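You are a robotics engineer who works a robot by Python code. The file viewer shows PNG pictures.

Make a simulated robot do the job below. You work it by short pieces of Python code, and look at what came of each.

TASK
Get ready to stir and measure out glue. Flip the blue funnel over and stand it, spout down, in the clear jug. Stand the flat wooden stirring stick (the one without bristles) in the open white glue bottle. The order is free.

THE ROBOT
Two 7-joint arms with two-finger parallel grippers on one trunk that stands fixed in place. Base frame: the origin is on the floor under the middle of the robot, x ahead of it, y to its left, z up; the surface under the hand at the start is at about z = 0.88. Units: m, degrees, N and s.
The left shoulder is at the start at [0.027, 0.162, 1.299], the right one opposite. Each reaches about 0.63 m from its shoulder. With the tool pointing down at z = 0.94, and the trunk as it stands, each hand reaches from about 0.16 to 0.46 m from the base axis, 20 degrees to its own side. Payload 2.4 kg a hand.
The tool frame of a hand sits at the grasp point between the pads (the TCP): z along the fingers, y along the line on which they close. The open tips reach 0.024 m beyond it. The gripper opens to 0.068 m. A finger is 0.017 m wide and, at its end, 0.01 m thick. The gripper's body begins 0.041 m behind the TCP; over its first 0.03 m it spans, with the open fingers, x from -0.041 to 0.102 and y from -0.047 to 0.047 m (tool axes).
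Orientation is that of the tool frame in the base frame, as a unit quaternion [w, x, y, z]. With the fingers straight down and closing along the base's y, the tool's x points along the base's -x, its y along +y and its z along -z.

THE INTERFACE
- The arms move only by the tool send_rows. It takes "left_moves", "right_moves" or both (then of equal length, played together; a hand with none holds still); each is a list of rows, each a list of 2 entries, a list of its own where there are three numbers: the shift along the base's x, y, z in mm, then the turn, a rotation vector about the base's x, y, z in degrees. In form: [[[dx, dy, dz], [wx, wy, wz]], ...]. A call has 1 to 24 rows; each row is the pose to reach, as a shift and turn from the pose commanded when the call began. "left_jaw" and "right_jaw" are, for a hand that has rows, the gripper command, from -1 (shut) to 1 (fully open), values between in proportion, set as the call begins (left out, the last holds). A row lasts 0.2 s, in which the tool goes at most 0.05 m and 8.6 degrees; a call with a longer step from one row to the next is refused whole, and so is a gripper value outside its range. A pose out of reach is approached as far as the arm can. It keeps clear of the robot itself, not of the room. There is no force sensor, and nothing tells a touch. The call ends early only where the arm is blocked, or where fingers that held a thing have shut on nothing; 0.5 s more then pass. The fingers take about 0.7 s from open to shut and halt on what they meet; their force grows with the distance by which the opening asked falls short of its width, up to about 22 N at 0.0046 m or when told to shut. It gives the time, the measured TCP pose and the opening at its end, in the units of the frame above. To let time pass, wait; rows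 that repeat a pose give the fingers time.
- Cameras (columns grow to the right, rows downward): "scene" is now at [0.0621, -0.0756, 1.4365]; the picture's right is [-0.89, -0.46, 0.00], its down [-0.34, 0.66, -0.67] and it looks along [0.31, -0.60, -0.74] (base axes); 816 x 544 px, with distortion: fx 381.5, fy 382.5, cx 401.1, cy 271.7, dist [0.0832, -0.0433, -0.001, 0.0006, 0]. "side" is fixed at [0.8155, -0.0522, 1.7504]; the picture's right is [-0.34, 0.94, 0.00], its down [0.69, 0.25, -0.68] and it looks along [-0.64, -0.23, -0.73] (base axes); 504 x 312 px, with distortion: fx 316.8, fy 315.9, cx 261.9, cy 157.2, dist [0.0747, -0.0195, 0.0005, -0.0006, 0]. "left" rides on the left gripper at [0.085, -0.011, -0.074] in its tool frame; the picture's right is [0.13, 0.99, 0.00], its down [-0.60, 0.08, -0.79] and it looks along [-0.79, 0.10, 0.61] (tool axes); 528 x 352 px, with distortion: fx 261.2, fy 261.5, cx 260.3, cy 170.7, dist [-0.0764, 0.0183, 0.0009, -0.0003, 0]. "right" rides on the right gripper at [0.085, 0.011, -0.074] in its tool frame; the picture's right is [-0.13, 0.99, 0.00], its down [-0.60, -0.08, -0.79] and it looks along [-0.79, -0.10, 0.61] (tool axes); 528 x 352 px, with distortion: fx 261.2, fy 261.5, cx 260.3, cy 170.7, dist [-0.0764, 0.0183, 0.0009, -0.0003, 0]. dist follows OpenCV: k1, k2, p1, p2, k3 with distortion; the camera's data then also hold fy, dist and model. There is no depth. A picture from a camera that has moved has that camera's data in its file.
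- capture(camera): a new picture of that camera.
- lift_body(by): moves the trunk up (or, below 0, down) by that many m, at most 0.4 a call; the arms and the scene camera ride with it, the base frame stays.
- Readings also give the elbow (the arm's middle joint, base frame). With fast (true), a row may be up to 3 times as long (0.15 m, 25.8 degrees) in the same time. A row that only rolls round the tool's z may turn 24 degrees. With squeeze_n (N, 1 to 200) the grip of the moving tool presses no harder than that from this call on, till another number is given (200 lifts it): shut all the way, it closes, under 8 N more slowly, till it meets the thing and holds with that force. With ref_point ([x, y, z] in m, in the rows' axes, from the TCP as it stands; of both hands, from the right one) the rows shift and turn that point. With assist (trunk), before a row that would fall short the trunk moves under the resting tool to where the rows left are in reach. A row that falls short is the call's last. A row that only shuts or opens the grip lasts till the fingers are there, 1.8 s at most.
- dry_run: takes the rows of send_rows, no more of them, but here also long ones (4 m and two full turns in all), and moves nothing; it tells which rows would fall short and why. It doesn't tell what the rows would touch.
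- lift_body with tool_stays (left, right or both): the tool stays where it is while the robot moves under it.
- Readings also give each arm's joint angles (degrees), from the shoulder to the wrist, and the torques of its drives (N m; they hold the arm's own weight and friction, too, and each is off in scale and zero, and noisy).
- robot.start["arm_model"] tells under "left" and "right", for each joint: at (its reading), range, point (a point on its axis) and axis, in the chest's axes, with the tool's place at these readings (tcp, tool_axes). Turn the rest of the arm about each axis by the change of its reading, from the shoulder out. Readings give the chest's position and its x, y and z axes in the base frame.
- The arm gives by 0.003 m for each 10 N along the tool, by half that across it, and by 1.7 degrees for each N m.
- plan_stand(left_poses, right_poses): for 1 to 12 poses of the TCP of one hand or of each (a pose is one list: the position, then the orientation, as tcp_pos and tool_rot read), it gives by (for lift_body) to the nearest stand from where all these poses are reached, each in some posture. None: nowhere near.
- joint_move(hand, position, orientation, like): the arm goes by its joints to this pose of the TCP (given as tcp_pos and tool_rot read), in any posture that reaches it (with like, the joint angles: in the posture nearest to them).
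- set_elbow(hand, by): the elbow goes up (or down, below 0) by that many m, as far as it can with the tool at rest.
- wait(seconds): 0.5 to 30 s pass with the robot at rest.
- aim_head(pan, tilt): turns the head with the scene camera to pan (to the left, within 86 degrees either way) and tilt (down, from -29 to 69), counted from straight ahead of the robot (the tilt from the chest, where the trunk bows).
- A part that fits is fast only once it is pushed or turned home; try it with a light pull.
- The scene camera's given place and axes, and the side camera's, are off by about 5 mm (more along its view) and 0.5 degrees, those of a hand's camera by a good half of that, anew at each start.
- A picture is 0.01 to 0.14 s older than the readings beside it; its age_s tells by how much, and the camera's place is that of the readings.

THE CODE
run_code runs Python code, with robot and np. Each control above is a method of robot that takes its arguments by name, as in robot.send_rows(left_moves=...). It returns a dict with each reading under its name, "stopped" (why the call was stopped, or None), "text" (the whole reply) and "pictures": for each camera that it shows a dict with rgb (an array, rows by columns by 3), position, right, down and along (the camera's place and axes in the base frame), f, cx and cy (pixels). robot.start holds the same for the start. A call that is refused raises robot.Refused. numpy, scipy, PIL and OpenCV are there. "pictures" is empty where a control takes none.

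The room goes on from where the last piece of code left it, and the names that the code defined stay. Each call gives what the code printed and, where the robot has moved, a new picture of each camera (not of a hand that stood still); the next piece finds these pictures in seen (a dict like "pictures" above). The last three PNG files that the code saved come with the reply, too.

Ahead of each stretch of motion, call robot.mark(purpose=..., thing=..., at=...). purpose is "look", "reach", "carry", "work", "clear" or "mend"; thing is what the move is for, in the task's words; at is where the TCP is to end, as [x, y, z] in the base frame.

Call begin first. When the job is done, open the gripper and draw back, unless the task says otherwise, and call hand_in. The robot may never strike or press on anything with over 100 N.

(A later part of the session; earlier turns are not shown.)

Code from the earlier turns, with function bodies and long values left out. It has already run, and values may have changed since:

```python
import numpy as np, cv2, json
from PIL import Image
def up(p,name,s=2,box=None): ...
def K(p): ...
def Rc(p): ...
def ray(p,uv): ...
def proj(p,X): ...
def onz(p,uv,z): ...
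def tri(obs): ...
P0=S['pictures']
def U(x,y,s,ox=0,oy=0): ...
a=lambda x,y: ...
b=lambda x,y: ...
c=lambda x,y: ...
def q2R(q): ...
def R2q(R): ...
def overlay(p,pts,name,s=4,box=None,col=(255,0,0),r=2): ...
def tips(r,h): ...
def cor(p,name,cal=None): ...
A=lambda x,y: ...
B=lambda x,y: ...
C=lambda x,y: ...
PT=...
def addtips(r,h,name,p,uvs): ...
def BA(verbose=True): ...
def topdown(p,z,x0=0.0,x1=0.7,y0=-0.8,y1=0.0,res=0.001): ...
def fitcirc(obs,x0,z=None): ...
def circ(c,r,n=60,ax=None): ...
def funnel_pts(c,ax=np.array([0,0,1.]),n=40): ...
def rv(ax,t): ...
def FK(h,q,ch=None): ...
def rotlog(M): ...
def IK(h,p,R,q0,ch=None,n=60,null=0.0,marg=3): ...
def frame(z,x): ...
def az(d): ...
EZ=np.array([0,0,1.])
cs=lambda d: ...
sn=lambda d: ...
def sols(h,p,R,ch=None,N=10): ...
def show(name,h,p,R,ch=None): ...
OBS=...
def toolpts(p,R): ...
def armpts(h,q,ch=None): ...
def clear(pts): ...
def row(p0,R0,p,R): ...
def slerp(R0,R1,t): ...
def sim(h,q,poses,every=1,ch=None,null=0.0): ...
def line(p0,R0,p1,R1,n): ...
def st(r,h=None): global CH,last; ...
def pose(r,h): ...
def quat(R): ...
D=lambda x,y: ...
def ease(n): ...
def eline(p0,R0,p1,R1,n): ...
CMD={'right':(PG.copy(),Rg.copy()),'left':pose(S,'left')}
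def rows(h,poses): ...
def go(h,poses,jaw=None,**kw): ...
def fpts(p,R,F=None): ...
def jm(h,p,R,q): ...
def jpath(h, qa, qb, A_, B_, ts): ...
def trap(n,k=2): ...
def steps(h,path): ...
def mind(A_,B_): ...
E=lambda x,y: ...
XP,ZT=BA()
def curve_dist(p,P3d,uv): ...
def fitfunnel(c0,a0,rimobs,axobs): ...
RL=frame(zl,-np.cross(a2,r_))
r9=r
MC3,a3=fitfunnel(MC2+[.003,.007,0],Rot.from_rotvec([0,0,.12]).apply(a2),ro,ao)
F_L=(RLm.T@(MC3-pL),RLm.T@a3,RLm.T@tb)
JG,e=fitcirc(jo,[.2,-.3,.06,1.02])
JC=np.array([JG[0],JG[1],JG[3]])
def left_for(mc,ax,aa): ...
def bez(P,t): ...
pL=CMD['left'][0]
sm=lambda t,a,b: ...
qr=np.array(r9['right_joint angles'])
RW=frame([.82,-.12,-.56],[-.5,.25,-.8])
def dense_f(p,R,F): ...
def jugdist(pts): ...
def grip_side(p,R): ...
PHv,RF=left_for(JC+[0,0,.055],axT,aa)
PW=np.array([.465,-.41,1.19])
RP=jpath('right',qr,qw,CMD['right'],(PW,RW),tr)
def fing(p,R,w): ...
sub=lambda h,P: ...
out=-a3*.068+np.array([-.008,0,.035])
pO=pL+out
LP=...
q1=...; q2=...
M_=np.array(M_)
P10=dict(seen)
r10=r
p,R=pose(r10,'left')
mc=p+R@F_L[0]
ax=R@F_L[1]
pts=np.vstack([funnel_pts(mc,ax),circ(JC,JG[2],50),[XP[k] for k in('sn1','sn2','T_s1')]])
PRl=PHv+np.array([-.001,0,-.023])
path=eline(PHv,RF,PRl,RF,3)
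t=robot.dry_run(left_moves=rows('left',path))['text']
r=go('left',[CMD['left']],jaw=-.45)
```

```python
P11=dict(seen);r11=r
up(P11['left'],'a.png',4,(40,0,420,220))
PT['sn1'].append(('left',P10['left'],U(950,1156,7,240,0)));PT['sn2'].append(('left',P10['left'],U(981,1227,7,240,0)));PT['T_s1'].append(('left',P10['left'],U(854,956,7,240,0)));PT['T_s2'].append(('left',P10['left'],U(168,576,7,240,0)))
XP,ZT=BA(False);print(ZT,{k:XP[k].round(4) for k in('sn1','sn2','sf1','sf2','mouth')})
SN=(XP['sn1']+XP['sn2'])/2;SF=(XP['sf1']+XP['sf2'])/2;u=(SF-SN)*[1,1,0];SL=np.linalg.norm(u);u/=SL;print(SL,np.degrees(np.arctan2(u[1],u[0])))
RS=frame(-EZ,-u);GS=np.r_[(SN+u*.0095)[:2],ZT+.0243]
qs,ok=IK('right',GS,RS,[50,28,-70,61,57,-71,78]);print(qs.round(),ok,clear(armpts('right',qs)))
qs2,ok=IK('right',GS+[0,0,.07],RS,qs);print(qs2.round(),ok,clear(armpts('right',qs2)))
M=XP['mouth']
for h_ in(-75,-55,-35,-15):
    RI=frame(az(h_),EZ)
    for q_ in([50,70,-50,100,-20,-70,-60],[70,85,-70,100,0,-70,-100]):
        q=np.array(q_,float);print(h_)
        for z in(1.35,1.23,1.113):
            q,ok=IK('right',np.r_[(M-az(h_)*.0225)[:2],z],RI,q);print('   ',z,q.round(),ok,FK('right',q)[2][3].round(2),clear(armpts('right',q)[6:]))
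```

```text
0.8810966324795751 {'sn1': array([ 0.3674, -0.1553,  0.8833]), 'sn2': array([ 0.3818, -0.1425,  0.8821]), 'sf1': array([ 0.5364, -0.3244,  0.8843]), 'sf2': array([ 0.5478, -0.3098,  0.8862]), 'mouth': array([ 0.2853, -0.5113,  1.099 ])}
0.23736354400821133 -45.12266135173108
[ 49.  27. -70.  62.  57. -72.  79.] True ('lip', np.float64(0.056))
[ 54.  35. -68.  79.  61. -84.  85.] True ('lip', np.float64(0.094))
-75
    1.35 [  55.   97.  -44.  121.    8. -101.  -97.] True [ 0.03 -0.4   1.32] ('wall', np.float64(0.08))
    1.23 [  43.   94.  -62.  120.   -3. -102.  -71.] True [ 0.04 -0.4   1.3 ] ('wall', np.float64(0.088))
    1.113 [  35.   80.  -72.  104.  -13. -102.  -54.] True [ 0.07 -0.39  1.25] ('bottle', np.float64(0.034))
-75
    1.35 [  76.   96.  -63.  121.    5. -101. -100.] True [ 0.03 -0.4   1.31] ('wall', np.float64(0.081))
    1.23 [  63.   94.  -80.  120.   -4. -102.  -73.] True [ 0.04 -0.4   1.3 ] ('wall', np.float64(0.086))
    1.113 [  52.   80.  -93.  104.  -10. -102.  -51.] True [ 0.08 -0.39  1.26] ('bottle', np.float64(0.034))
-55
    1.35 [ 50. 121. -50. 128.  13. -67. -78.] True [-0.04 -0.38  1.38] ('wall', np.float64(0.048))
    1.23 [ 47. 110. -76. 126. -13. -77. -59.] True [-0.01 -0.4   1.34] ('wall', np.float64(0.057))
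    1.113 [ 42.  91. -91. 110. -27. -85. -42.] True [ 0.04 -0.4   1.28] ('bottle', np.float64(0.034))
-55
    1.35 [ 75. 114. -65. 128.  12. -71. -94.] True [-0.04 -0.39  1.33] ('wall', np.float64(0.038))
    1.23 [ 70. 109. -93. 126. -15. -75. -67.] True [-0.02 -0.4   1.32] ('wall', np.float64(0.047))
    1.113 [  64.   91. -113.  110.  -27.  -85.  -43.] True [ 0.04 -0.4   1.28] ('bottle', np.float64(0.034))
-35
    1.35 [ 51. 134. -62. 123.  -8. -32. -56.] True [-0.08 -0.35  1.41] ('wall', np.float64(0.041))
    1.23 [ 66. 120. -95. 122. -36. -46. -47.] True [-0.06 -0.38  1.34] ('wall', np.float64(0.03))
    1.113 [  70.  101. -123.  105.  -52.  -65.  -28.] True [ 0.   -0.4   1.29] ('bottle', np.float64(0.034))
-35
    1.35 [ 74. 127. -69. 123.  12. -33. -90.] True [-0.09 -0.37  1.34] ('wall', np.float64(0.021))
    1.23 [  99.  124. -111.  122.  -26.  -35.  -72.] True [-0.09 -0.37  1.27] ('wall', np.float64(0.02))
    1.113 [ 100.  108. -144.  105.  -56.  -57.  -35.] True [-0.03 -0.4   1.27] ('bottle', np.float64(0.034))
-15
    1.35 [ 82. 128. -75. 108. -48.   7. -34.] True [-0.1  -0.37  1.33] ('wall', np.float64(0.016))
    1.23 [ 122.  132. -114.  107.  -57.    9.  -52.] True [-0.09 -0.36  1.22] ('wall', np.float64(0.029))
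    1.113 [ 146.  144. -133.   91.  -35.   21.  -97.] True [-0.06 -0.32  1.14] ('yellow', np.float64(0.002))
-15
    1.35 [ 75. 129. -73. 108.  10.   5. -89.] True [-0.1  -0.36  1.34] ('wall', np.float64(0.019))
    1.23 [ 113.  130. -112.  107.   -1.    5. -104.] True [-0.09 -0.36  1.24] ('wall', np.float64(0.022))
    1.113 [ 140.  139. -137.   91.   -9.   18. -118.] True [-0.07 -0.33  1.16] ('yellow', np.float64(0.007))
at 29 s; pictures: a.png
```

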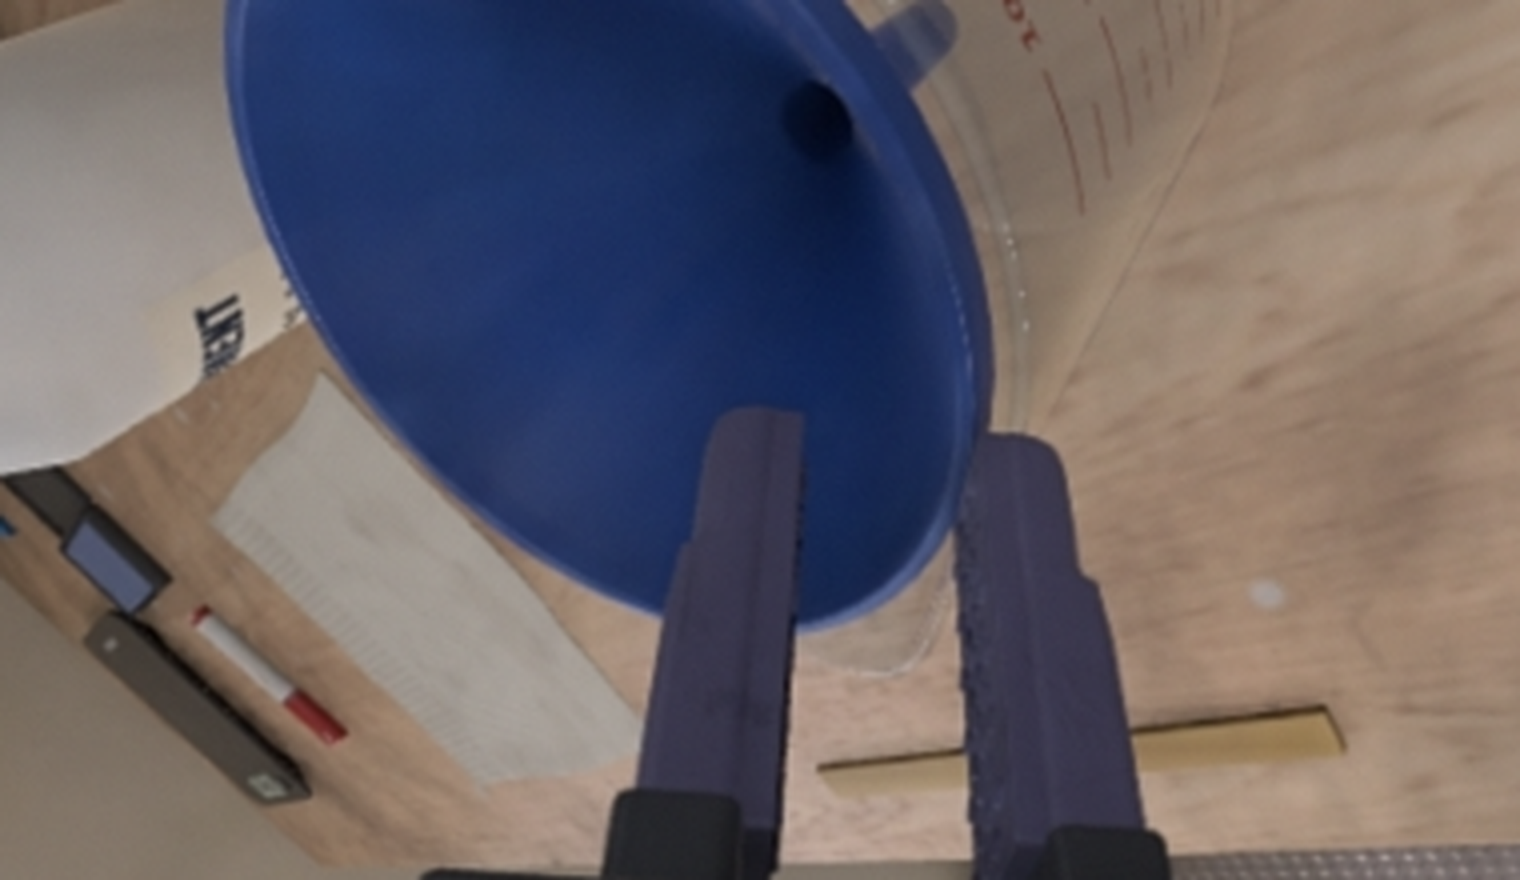

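```python
pl=CMD['left'][0];PK=np.array([.27,.17,1.13]);o1=pl+[0,.012,.012];o2=pl+[0,.035,.04]
RK=frame([.25,-.3,-.92],RF[:,0])
LP=[(o1,RF),(o2,RF)]+[(bez([o2,o2+[0,.06,.06],PK+[0,-.1,.01],PK],t),slerp(RF,RK,t)) for t in np.sin(np.linspace(0,1,15)[1:]*np.pi/2*.9)/np.sin(np.pi/2*.9)]
N=20;LP+=[LP[-1]]*(N-len(LP))
qr=np.array(r11['right_joint angles']);AS=GS+[0,0,.05]
qs2,ok=IK('right',AS,RS,qs)
tr=np.r_[np.zeros(5),trap(15)]
RP=[(bez([PW,[.45,-.27,1.13],AS+[0,0,.09],AS],t),slerp(RW,RS,sm(t,0,.9))) for t in tr]
print(steps('left',LP),steps('right',RP))
OBS['jug']=([.21,-.302],.062,1.04)
q1,q2=np.array(r11['left_joint angles']),qr;M_=[]
for (p,R),(p2,R2) in zip(LP,RP):
    q1,o1_=IK('left',p,R,q1,marg=0);q2,o2_=IK('right',p2,R2,q2);A2=armpts('right',q2)
    M_.append([mind(armpts('left',q1),A2),clear(A2)[1]])
M_=np.array(M_);print(M_.T,q1.round(),q2.round())
t=robot.dry_run(left_moves=rows('left',LP+[LP[-1]]),right_moves=rows('right',RP+[(GS,RS)]))['text'];print(t)
assert t.startswith('every') and M_.min()>.04
robot.mark(purpose='reach',thing='flat wooden stirring stick',at=GS.tolist())
r=robot.send_rows(left_moves=rows('left',LP),right_moves=rows('right',RP),right_jaw=.1);st(r)
if r['stopped'] or 'short' in r['text']: print(r['text'])
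else: CMD['left']=LP[-1];CMD['right']=RP[-1]
print((pose(r,'left')[0]-PK)*1000,(pose(r,'right')[0]-AS)*1000)
```

```text
(np.float64(0.041), np.float64(1.8)) (np.float64(0.034), np.float64(5.1))
[[0.077 0.068 0.074 0.093 0.122 0.156 0.19  0.221 0.221 0.221 0.219 0.216
  0.211 0.206 0.201 0.197 0.191 0.189 0.192 0.195]
 [0.104 0.104 0.104 0.104 0.104 0.11  0.101 0.094 0.09  0.082 0.079 0.081
  0.086 0.094 0.097 0.096 0.097 0.099 0.089 0.084]] [ 116.   80. -121.  139.  -96.   59. -119.] [ 61.  35. -84.  75.  68. -73.  88.]
every row is in reach
t 33.6 stopped None chest [0.0114, 0.0013, 1.2994]
left [0.2723, 0.1709, 1.1312] [0.129, -0.013, 0.979, -0.155] w 0.0189 [113.0, 80.7, -117.2, 140.4, -96.7, 60.6, -118.1] elbow [0.0853, 0.3936, 1.3116]
right [0.3813, -0.1575, 0.9553] [0.001, 0.382, 0.924, 0.0] w 0.037 [60.2, 36.1, -82.4, 77.8, 67.1, -73.8, 88.1] elbow [0.2076, -0.2811, 1.196]
[2.3 0.9 1.2] [-0.00494831 -1.85728182 -0.09663248]
at 34 s; pictures: scene, right, left, side
```

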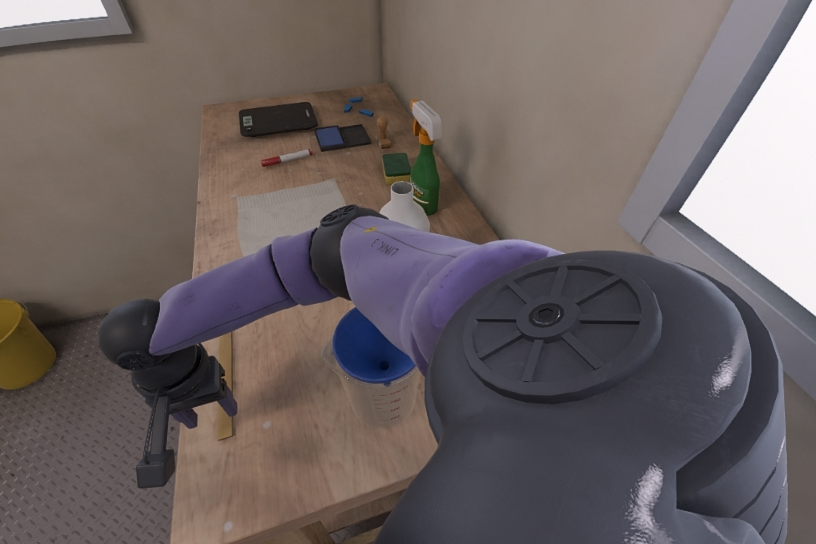

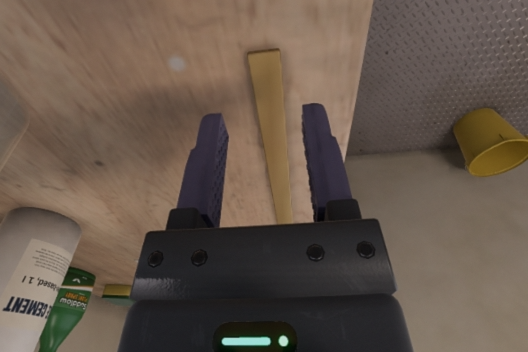

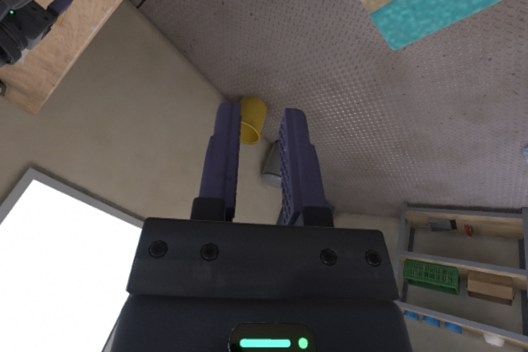

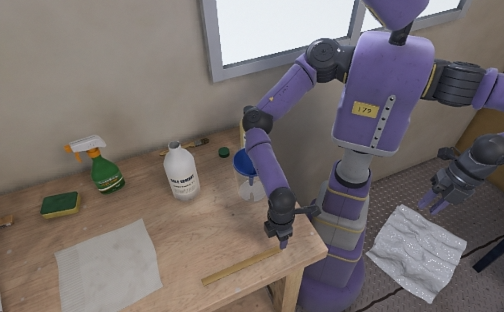

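```python
P12=dict(seen);r12=r
c12=cor(P12['right'],'right')
overlay(c12,np.array([XP[k] for k in('sn1','sn2','T_s1')]+[XP['sn1']+u*.1,XP['sn2']+u*.1]),'a.png',7,(160,30,340,200));
up(c12,'b.png',20,(240,38,290,68))
```

```text
at 34 s; pictures: a.png, b.png
```

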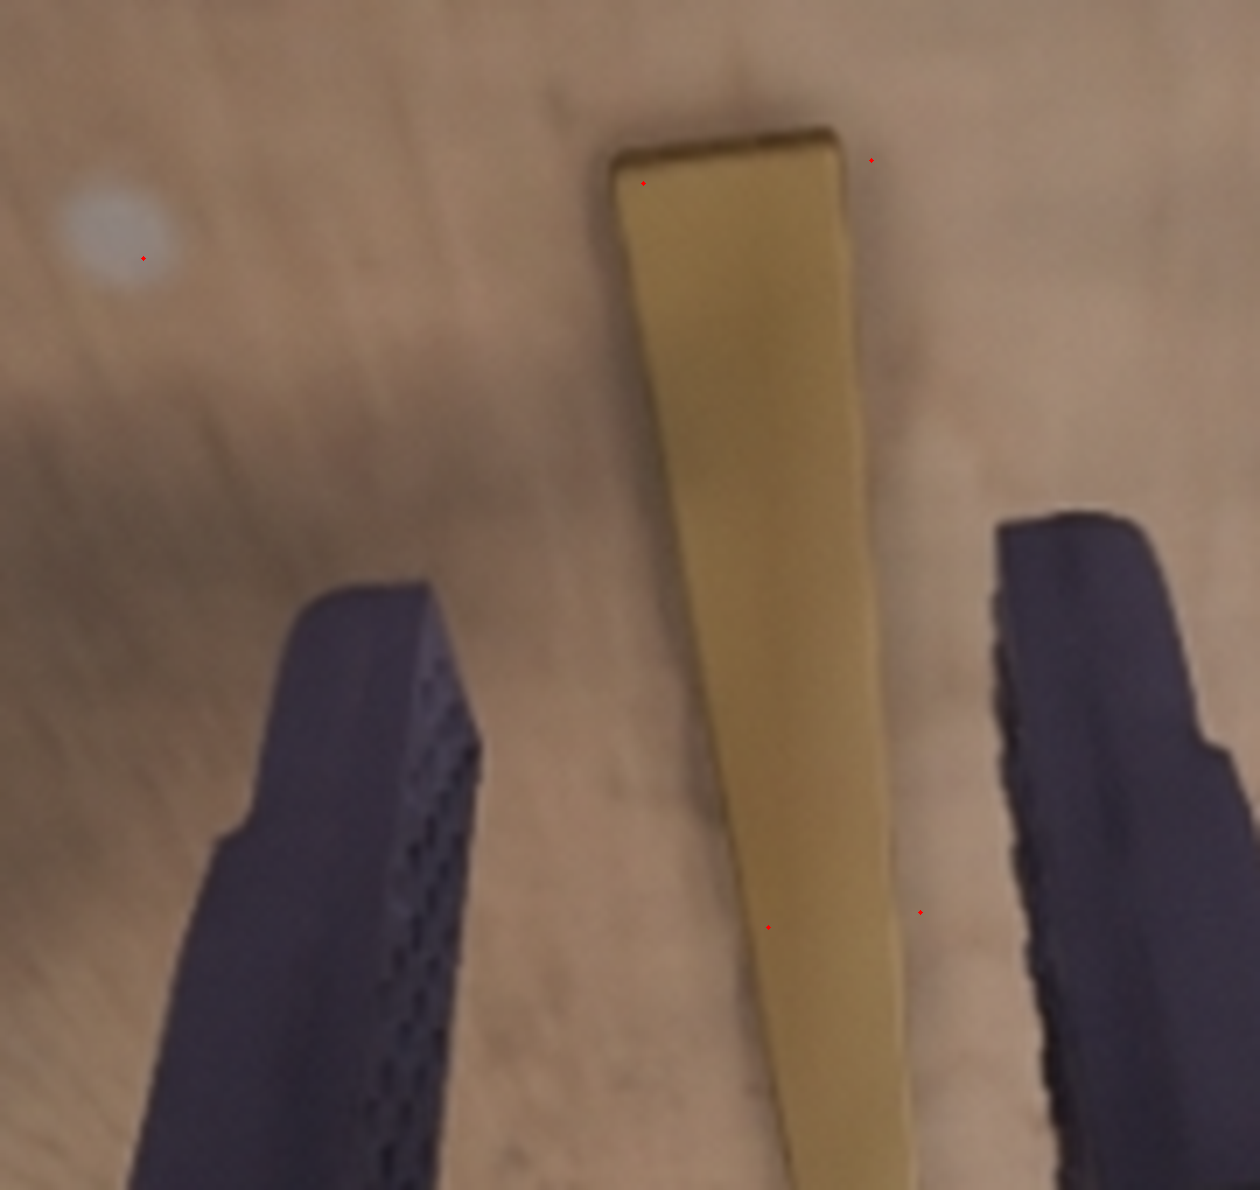

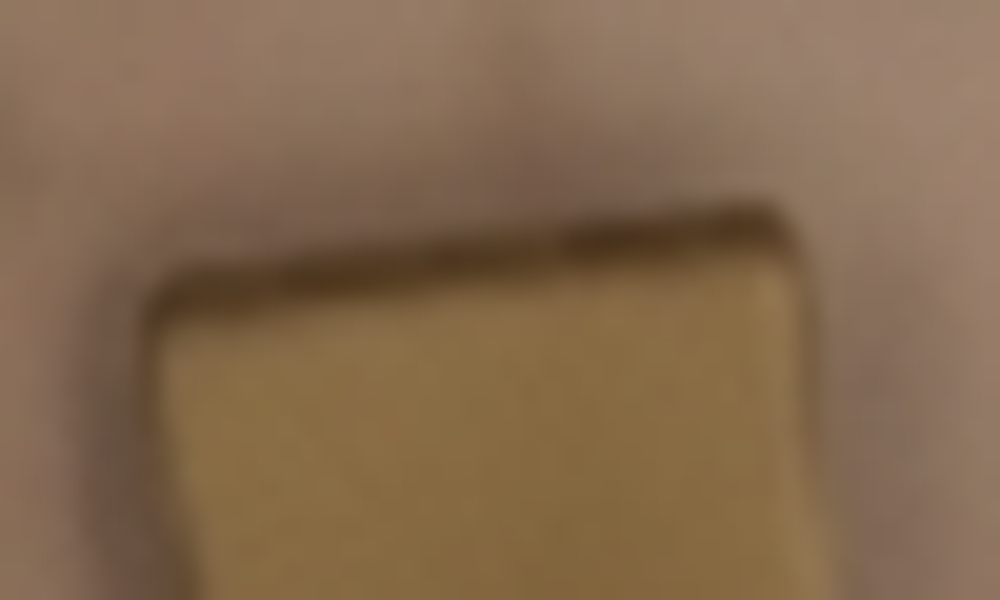

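```python
c_=robot.capture(camera='right')['pictures']['right'];print(c_['age_s'],P12['right']['age_s'],c_['position'],P12['right']['position'])
up(c_,'b.png',20,(240,38,290,68))
PT['sn1'].append(('right',P12['right'],U(152,325,20,240,38)));PT['sn2'].append(('right',P12['right'],U(802,250,20,240,38)));PT['T_s1'].append(('right',P12['right'],U(116,236,7,160,30)))
XP,ZT=BA()
c12=cor(P12['right'],'right')
for z in(.882,.884,.886): print(z,[onz(c12,uv,z).round(4) for uv in(U(152,325,20,240,38),U(802,250,20,240,38),U(790,1185,7,160,30),U(918,1185,7,160,30))])
print(r12['right_joint torques'])
```

```text
0.054 0.054 [ 0.3261 -0.0892  1.03  ] [ 0.3261 -0.0892  1.03  ]
spout [ 0.421  -0.378   1.0057] [[-0.0, -0.3], [-0.3, 0.0], [-0.1, 0.2], [-0.2, -0.4], [0.0, 0.1]]
sf1 [ 0.5352 -0.3235  0.8848] [[0.1, -0.1], [0.4, 0.1], [-0.2, 0.3], [0.0, 0.2]]
sf2 [ 0.5466 -0.3088  0.8867] [[-0.4, 0.4], [-0.3, -0.3], [-0.4, 0.2], [0.1, 0.0]]
sn1 [ 0.3646 -0.1553  0.8846] [[0.1, -0.2], [0.2, -0.4], [-0.0, -0.1], [0.2, -0.1]]
sn2 [ 0.3787 -0.1425  0.8833] [[0.2, 0.1], [0.2, -0.6], [-0.2, -0.1], [0.2, 0.0]]
mouth [ 0.2859 -0.5113  1.0996] [[0.2, 0.1], [-0.2, 0.2], [0.1, 0.7], [-0.3, -0.1]]
T_p1 [ 0.4277 -0.5875  0.882 ] [[-0.2, 0.4], [-0.2, 0.1], [-0.3, -0.3], [0.1, 0.0]]
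T_p2 [ 0.5857 -0.4126  0.8819] [[0.0, -0.2], [-0.2, 0.2], [-0.0, -0.4], [0.1, -0.3], [0.1, 0.1], [-0.0, 0.1]]
T_p3 [ 0.6032 -0.7481  0.8816] [[-0.0, 0.0], [0.1, 0.0], [-0.1, 0.2]]
T_s1 [ 0.3341 -0.1884  0.8815] [[0.0, 0.2], [0.7, -0.1], [0.3, -0.3], [0.1, 0.4]]
T_s2 [ 0.3173 -0.3278  0.8817] [[-0.1, -0.2], [0.1, 0.0], [0.1, 0.6], [-0.2, -0.0]]
T_s3 [ 0.5113 -0.7251  0.8816] [[0.5, 0.2], [0.4, -0.1], [0.2, 0.6]]
T_s4 [ 0.5249 -0.2216  0.8816] [[-0.0, -0.4], [-0.2, 0.1], [0.5, -0.4], [-0.0, 0.0]]
pen [ 0.7281 -0.8169  0.8851] [[-0.5, -0.1], [-0.3, -0.5]]
scene [-0.8  0.3];scene [0.4 0.3];scene [ 1.  -0.2];scene [-0.8  0.1];scene [ 0.3 -0.3];side [0.5 0.1];side [0.3 0.4];side [-0.4  0.4];right [-0.2 -2.1];right [ 0.6 -0.2];right [-2.2 -2.1];right [-2.5 -0.5];scene [-0.   0.2];scene [-0.2  0.2];side [-0.2  0.3];left [-0.1  0.5];side [-0.   0.4];
scene [ 6.4 -3.3 11.7] [-0.8   0.39 -0.19]
side [1.4 4.3 8.8] [-0.13 -0.05  0.41]
right [-2.2 -0.8 -1.4] [-0.02  0.11 -0.05]
left [-0.   0.3 -0.3] [ 0.38 -0.15  0.5 ]
table 0.8817116059406942 0.0008467067000334509
0.882 [array([ 0.3653, -0.1566,  0.882 ]), array([ 0.3791, -0.143 ,  0.882 ]), array([ 0.4819, -0.274 ,  0.882 ]), array([ 0.4978, -0.262 ,  0.882 ])]
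0.884 [array([ 0.3647, -0.1557,  0.884 ]), array([ 0.3783, -0.1423,  0.884 ]), array([ 0.4798, -0.2715,  0.884 ]), array([ 0.4954, -0.2597,  0.884 ])]
0.886 [array([ 0.3642, -0.1548,  0.886 ]), array([ 0.3776, -0.1416,  0.886 ]), array([ 0.4777, -0.2691,  0.886 ]), array([ 0.493 , -0.2573,  0.886 ])]
[8.14, 1.37, 3.55, 0.54, 0.0, 0.13, 0.11]
at 34 s; pictures: b.png
```

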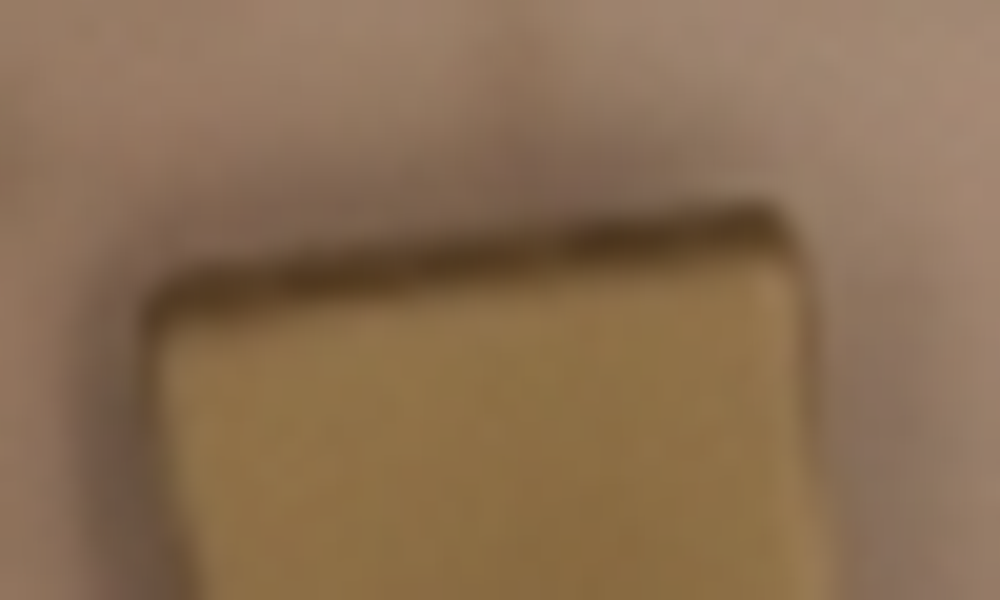

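```python
SN=(XP['sn1']+XP['sn2'])/2
CMD['right']=(pose(r12,'right')[0],RS)
GS=np.r_[(SN+u*.0105)[:2],.9047]
p0=CMD['right'][0]
robot.mark(purpose='reach',thing='flat wooden stirring stick',at=GS.tolist())
r=go('right',[(p0+(GS-p0)*t,RS) for t in(.25,.6,.85,.96,1)]);print(r['right_joint torques'])
```

```text
t 35.0 stopped None chest [0.0107, 0.0014, 1.3]
right [0.3794, -0.1547, 0.9044] [0.001, 0.382, 0.924, 0.0] w 0.037 [56.4, 30.2, -85.9, 65.6, 66.6, -65.3, 84.4] elbow [0.2088, -0.26, 1.1737]
err mm [ 0.3  1.7 -0.3] deg [-0.  -0.1  0.2]
[8.62, 0.65, 3.06, 0.58, -0.05, 0.05, 0.11]
at 35 s; pictures: scene, right, side
```

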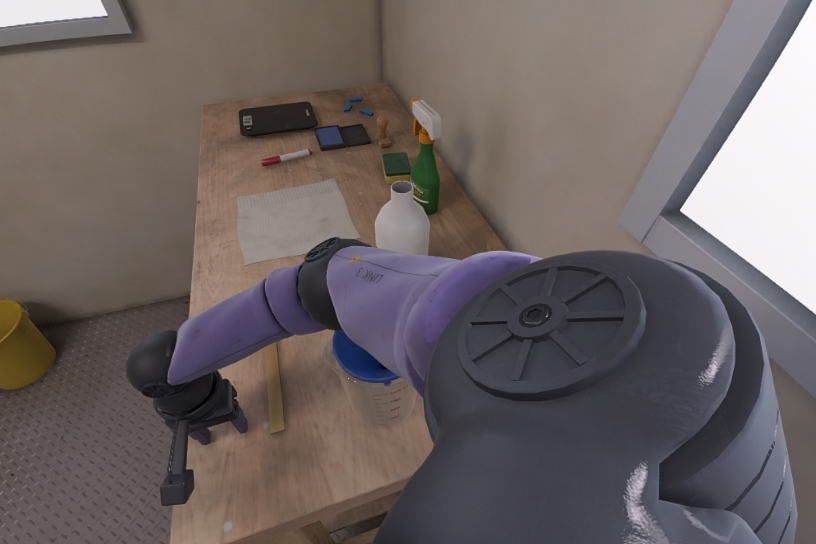

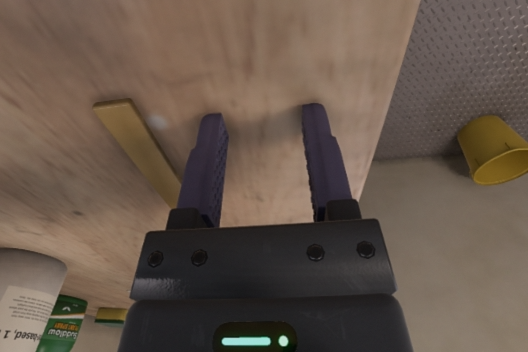

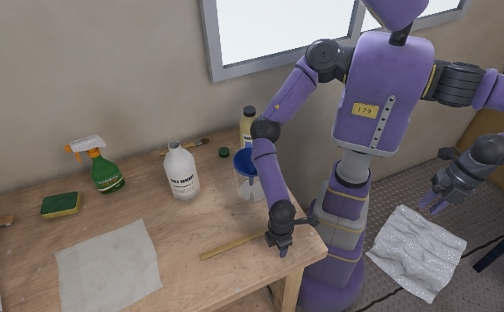

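```python
P13=dict(seen);r13=r
c13=cor(P13['right'],'right')
overlay(c13,np.array([XP['T_s1']]),'a.png',5,(80,80,360,230))
Image.fromarray(np.hstack([topdown(cor(P[n],n),ZT+.003,0.0) for P,n in((P13,'side'),(P0,'side'))])).save('b.png')
up(P13['side'],'c.png',10,(190,215,310,275))
```

```text
at 35 s; pictures: a.png, b.png, c.png
```

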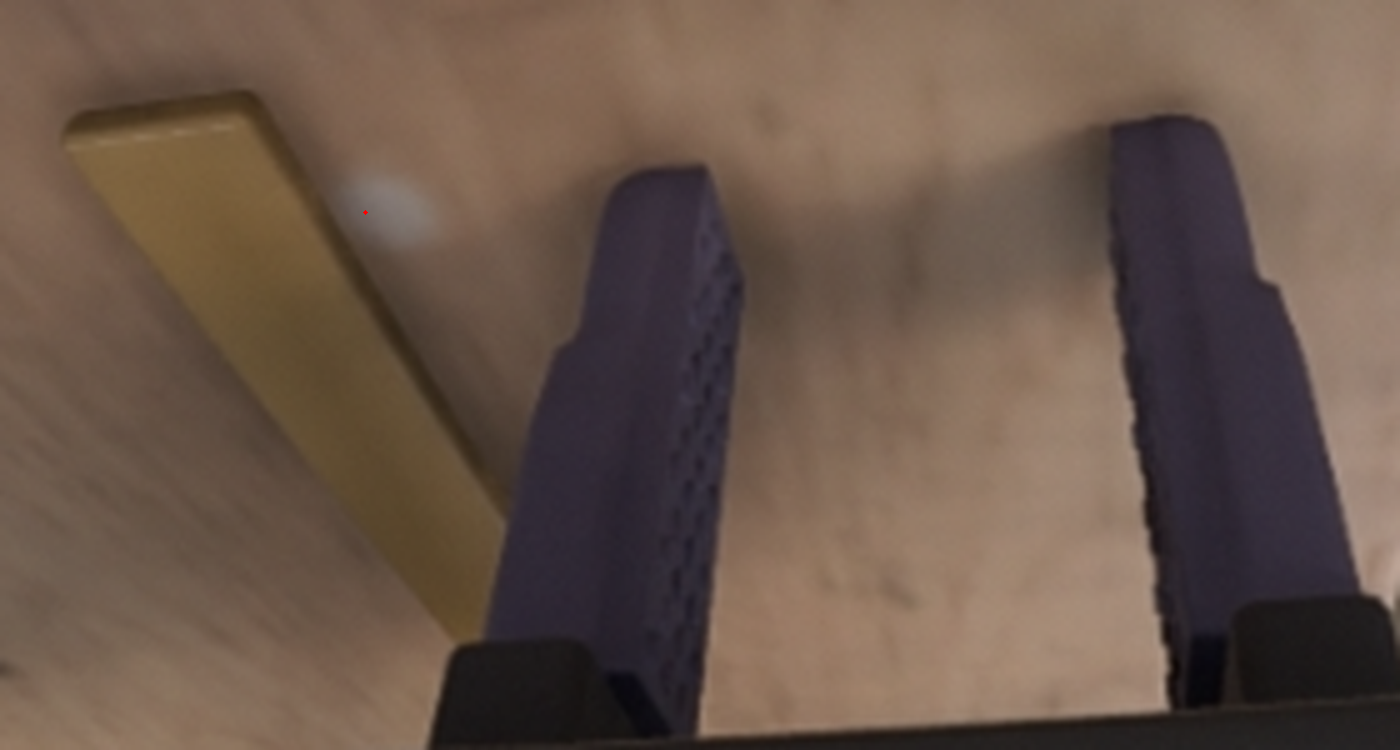

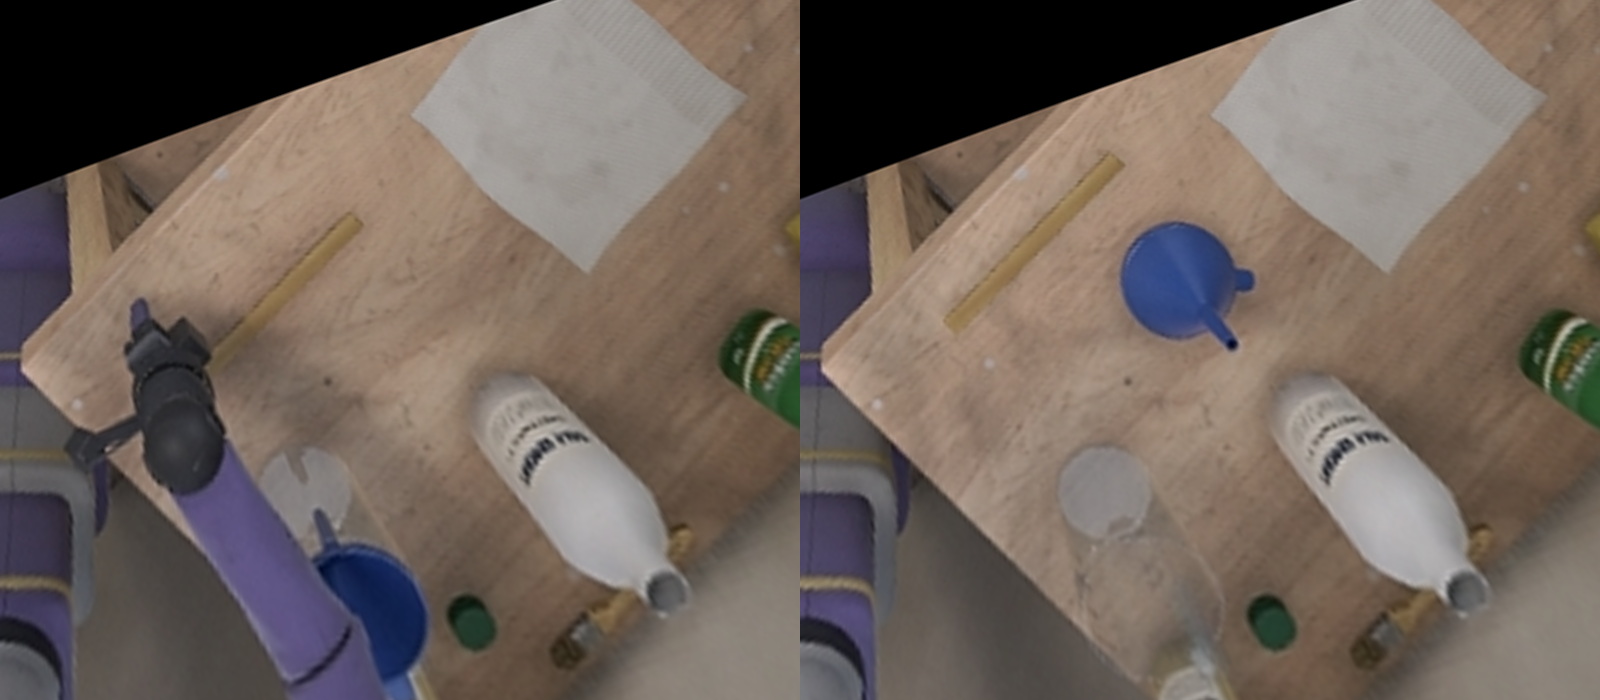

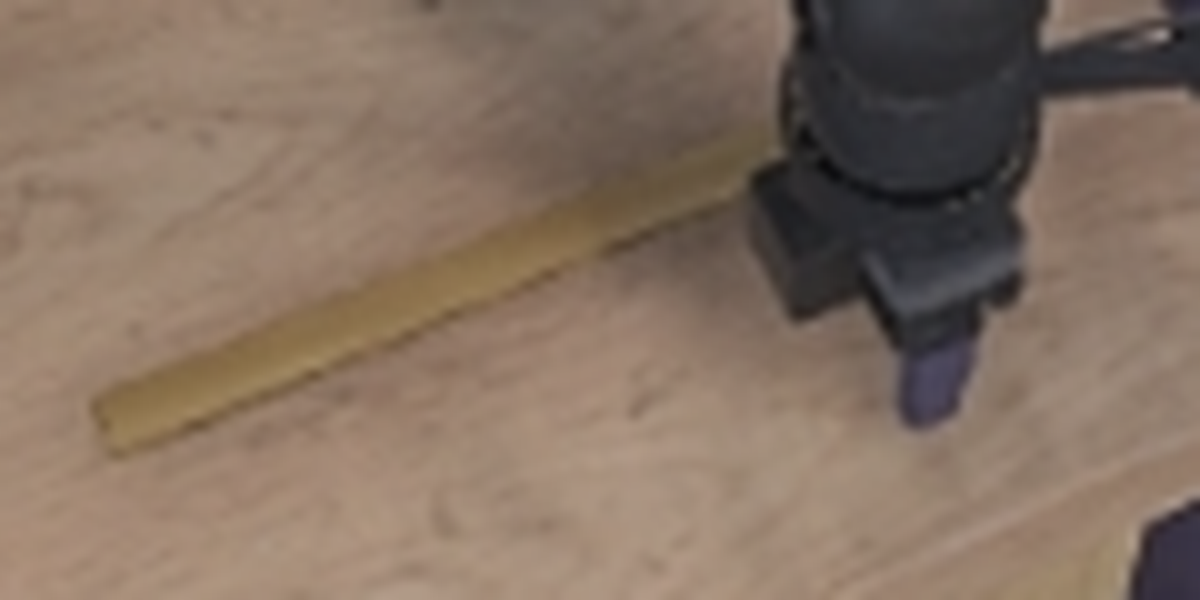

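```python
zs=.885
n1,n2=onz(c13,U(62,148,5,80,80),zs),onz(c13,U(250,122,5,80,80),zs)
e1,e2=onz(c13,U(452,642,5,80,80),zs),onz(c13,U(500,520,5,80,80),zs)
s13=cor(P13['side'],'side');f1,f2=onz(s13,U(90,402,10,190,215),zs),onz(s13,U(118,455,10,190,215),zs)
print(n1,n2,e1,e2,f1,f2,np.linalg.norm(n1-n2))
SN=(n1+n2)/2;SF=(f1+f2)/2;u=SF-SN;print(np.linalg.norm(u));u/=np.linalg.norm(u);print(np.degrees(np.arctan2(u[1],u[0])),[np.degrees(np.arctan2(*(a-b)[1::-1])) for a,b in((e1,n1),(e2,n2))])
RS2=frame(-EZ,-u);GS2=np.r_[(SN+u*.0105)[:2],.9042]
q,ok=IK('right',GS2,RS2,r13['right_joint angles']);print(GS2,q.round(),ok,FK('right',q)[2][3])
A2=armpts('right',q);print([clear([x]) for x in A2[6:]])
```

```text
[ 0.3076598  -0.19414529  0.885     ] [ 0.32132594 -0.18045089  0.885     ] [ 0.37303338 -0.25993498  0.885     ] [ 0.36574929 -0.22575413  0.885     ] [ 0.47592747 -0.36306171  0.885     ] [ 0.48726041 -0.3481137   0.885     ] 0.01934683235627641
0.23715851147927658
-45.20304085190539 [np.float64(-45.181765427761526), np.float64(-45.56184177449995)]
[ 0.32189113 -0.19474898  0.9042    ] [ 52.  46. -87.  84.  63. -62.  90.] True [ 0.16987475 -0.31115503  1.18326074]
[('lip', np.float64(0.038)), ('lip', np.float64(0.038)), ('lip', np.float64(0.113)), ('lip', np.float64(0.113)), ('lip', np.float64(0.036)), ('lip', np.float64(0.036)), ('lip', np.float64(0.113)), ('lip', np.float64(0.113)), ('lip', np.float64(0.061)), ('lip', np.float64(0.061)), ('lip', np.float64(0.112)), ('lip', np.float64(0.112)), ('jug', np.float64(0.081)), ('jug', np.float64(0.081)), ('lip', np.float64(0.13)), ('lip', np.float64(0.13)), ('jug', np.float64(0.106)), ('lip', np.float64(0.037)), ('yellow', np.float64(0.153)), ('jug', np.float64(0.119)), ('jug', np.float64(0.088)), ('jug', np.float64(0.067)), ('jug',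 np.float64(0.039)), ('jug', np.float64(0.026)), ('lip', np.float64(0.045))]
at 35 s; pictures: none, as the robot has not moved
```

```python
p0=pose(r13,'right')[0]+[0,-.0008,0];CMD['right']=(p0,RS)
d=GS2-p0
path=[(p0+d*s+EZ*h,RS2) for s,h in[(.03,.011),(.25,.021),(.6,.024),(.9,.021),(1,.012),(1,.004),(1,0)]]
t=robot.dry_run(right_moves=rows('right',path))['text'];print(t);assert t.startswith('every')
robot.mark(purpose='mend',thing='flat wooden stirring stick',at=GS2.tolist())
r=go('right',path);print(r['right_joint torques'])
```

```text
every row is in reach
t 36.7 stopped None chest [0.0102, 0.0009, 1.3]
right [0.321, -0.1934, 0.9052] [0.001, 0.382, 0.924, 0.0] w 0.037 [51.2, 46.4, -86.3, 87.0, 61.6, -63.7, 91.3] elbow [0.1694, -0.3171, 1.1811]
err mm [-0.9  1.3  1. ] deg [-0.  -0.1  0.3]
[6.18, 1.74, 3.04, 0.26, -0.04, 0.14, 0.15]
at 37 s; pictures: scene, right, side
```

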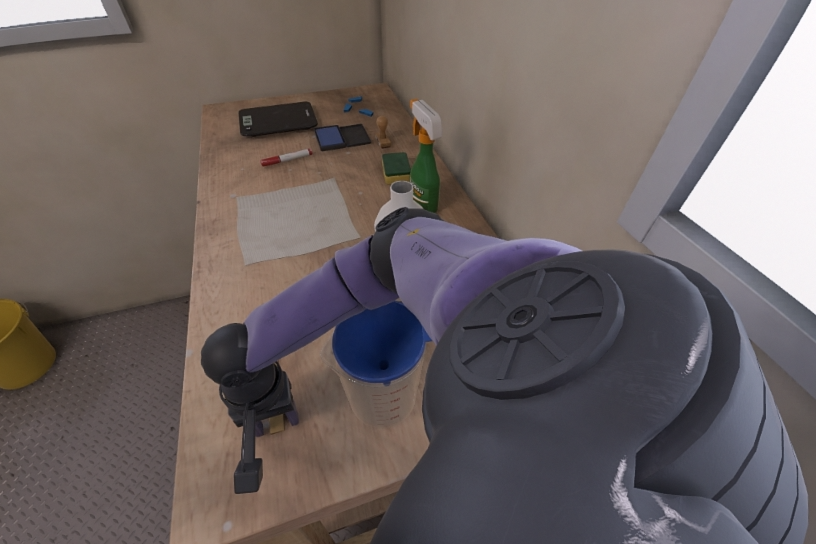

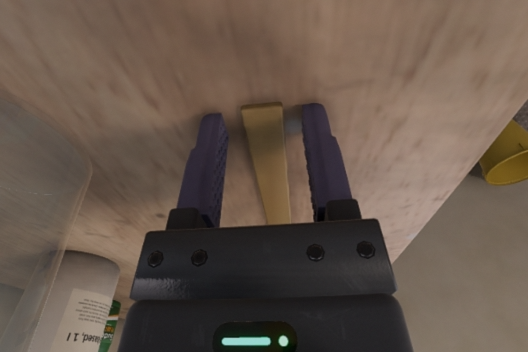

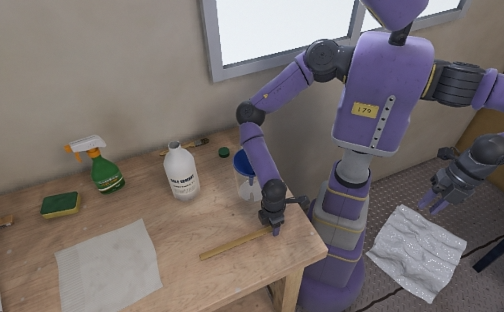

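```python
P14=dict(seen);r14=r
robot.mark(purpose='reach',thing='flat wooden stirring stick',at=GS2.tolist())
r=go('right',[(GS2+[0.0003,-.001,-.0014],RS2)]);print(r['right_joint torques'])
r=go('right',[CMD['right']],jaw=-1);print(r['right_joint torques'])
c_=robot.capture(camera='right')['pictures']['right'];s_=robot.capture(camera='scene')['pictures']['scene']
up(c_,'a.png',8,(200,85,340,175));up(s_,'b.png',14,(245,400,315,445))
```

```text
t 37.0 stopped None chest [0.0102, 0.0009, 1.3]
right [0.3221, -0.1945, 0.9057] [0.001, 0.383, 0.924, 0.0] w 0.037 [51.2, 46.3, -86.3, 86.6, 61.7, -63.5, 91.1] elbow [0.169, -0.3161, 1.1816]
err mm [-0.1  1.2  2.9] deg [-0.  -0.1  0.2]
[6.39, 2.12, 3.44, 0.66, 0.03, 0.14, 0.09]
t 37.8 stopped None chest [0.0104, 0.0009, 1.3]
right [0.323, -0.1945, 0.9047] [0.0, 0.385, 0.923, -0.001] w 0.0191 [51.2, 46.3, -86.2, 86.4, 61.9, -63.6, 91.1] elbow [0.1679, -0.3149, 1.1793]
err mm [0.8 1.2 1.9] deg [-0.1  0.  -0.1]
[6.36, 2.73, 3.24, 0.76, 0.04, 0.14, 0.1]
at 38 s; pictures: scene, right, side, a.png, b.png
```

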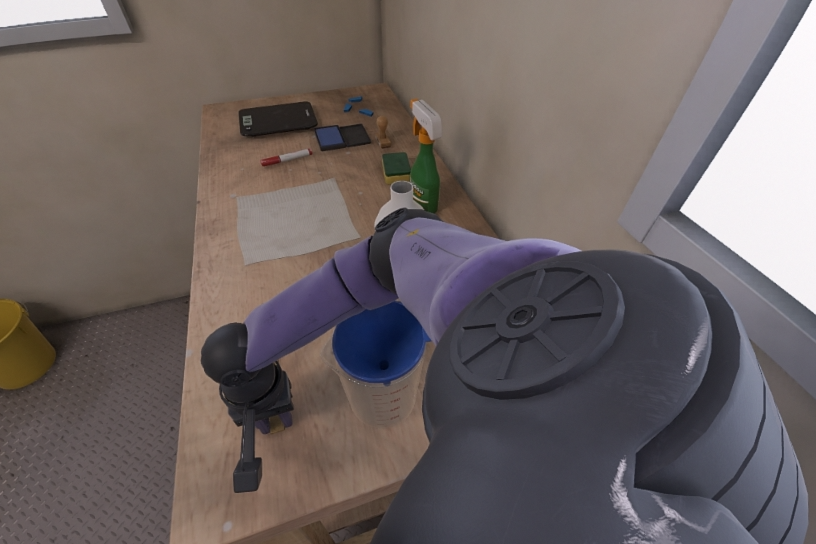

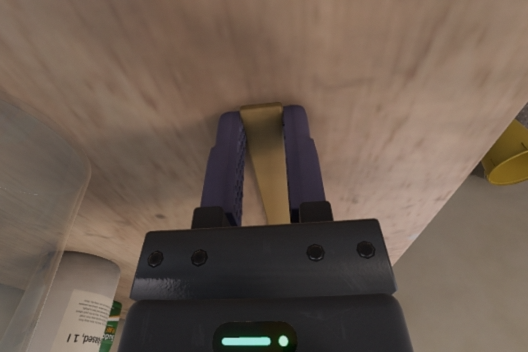

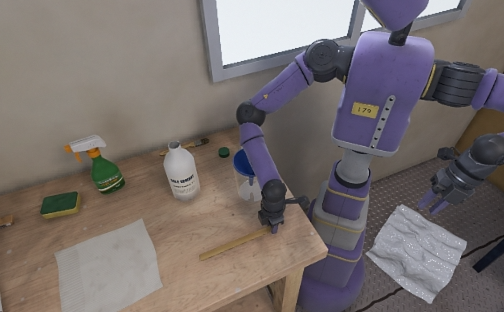

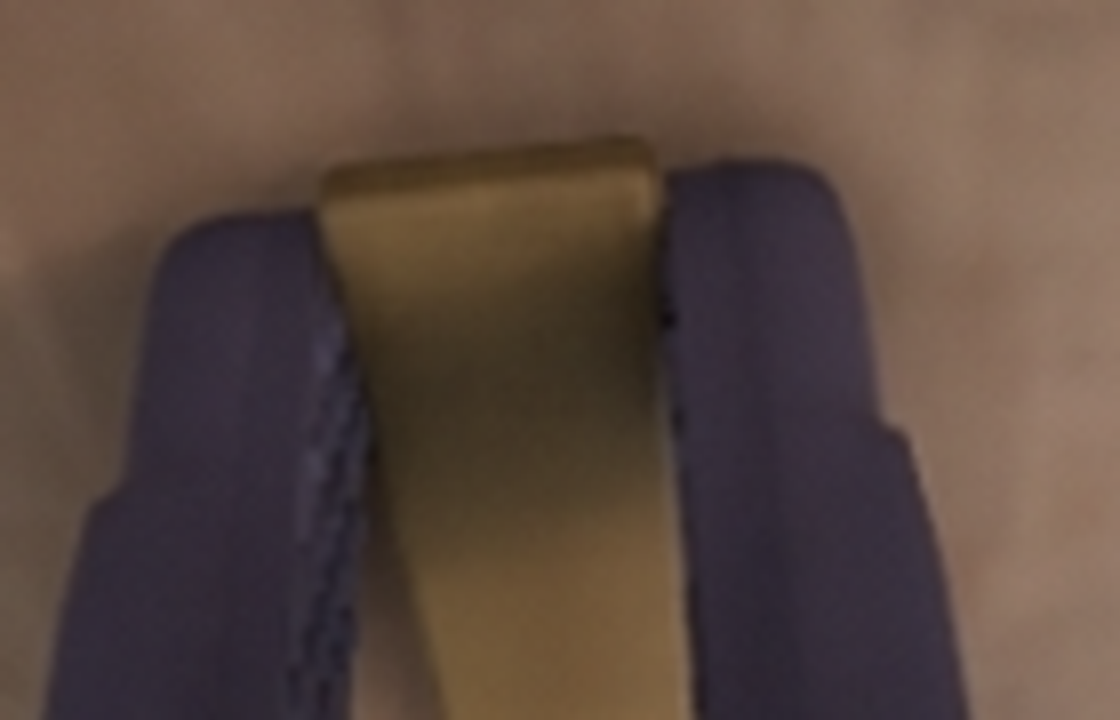

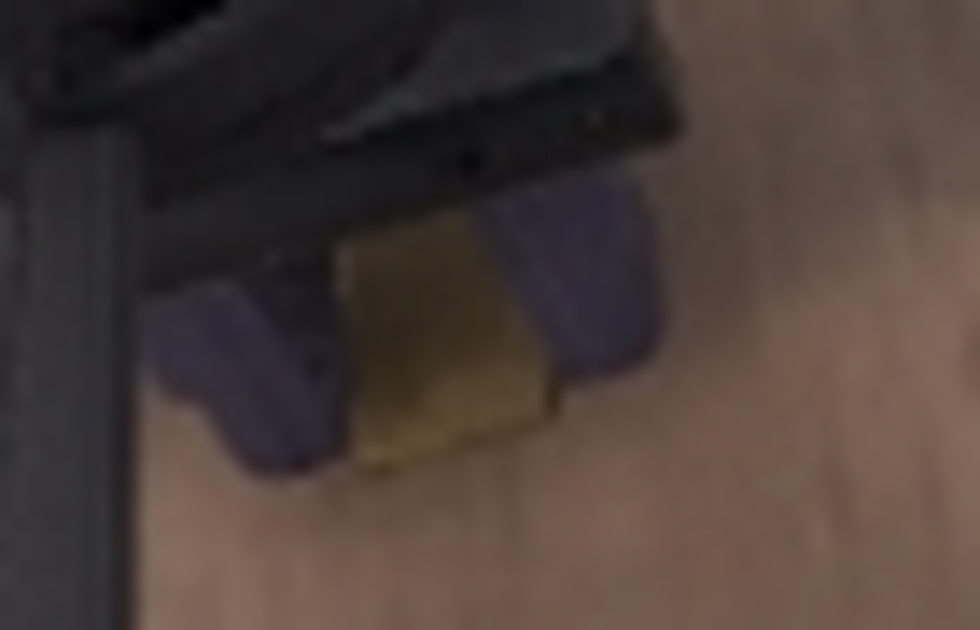

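```python
P15=dict(seen);r15=r
p0=CMD['right'][0];CMD['right']=(p0+[0,.001,.001],RS2);p0=CMD['right'][0]
M=XP['mouth'];LU=p0+[.012,-.012,.09]
robot.mark(purpose='carry',thing='flat wooden stirring stick',at=[float(M[0]-.008),float(M[1]+.021),1.115])
r=go('right',[(p0+(LU-p0)*[t*t,t*t,t],RS2) for t in(.08,.28,.56,.84,1)])
p,R=pose(r,'right')
def stick_pts(p,R,n=9,w=(-.0095,.0095)): return np.array([p+R@np.array([x,y,.022]) for x in np.linspace(.0105,-.2267,n) for y in w])
for n,box,s in(('side',(170,180,330,280),7),('scene',(170,220,350,460),4)):
    overlay(cor(robot.capture(camera=n)['pictures'][n],n),stick_pts(p,R),n+'.png',s,box)
```

```text
t 39.4 stopped None chest [0.0115, 0.0006, 1.2981]
right [0.334, -0.2069, 0.9917] [-0.001, 0.385, 0.923, 0.0] w 0.0191 [61.6, 55.3, -83.1, 100.2, 69.8, -75.6, 91.7] elbow [0.1645, -0.3467, 1.2226]
err mm [-0.2 -0.2 -2.1] deg [ 0.   0.1 -0.1]
at 39 s; pictures: scene, right, side, side.png, scene.png
```

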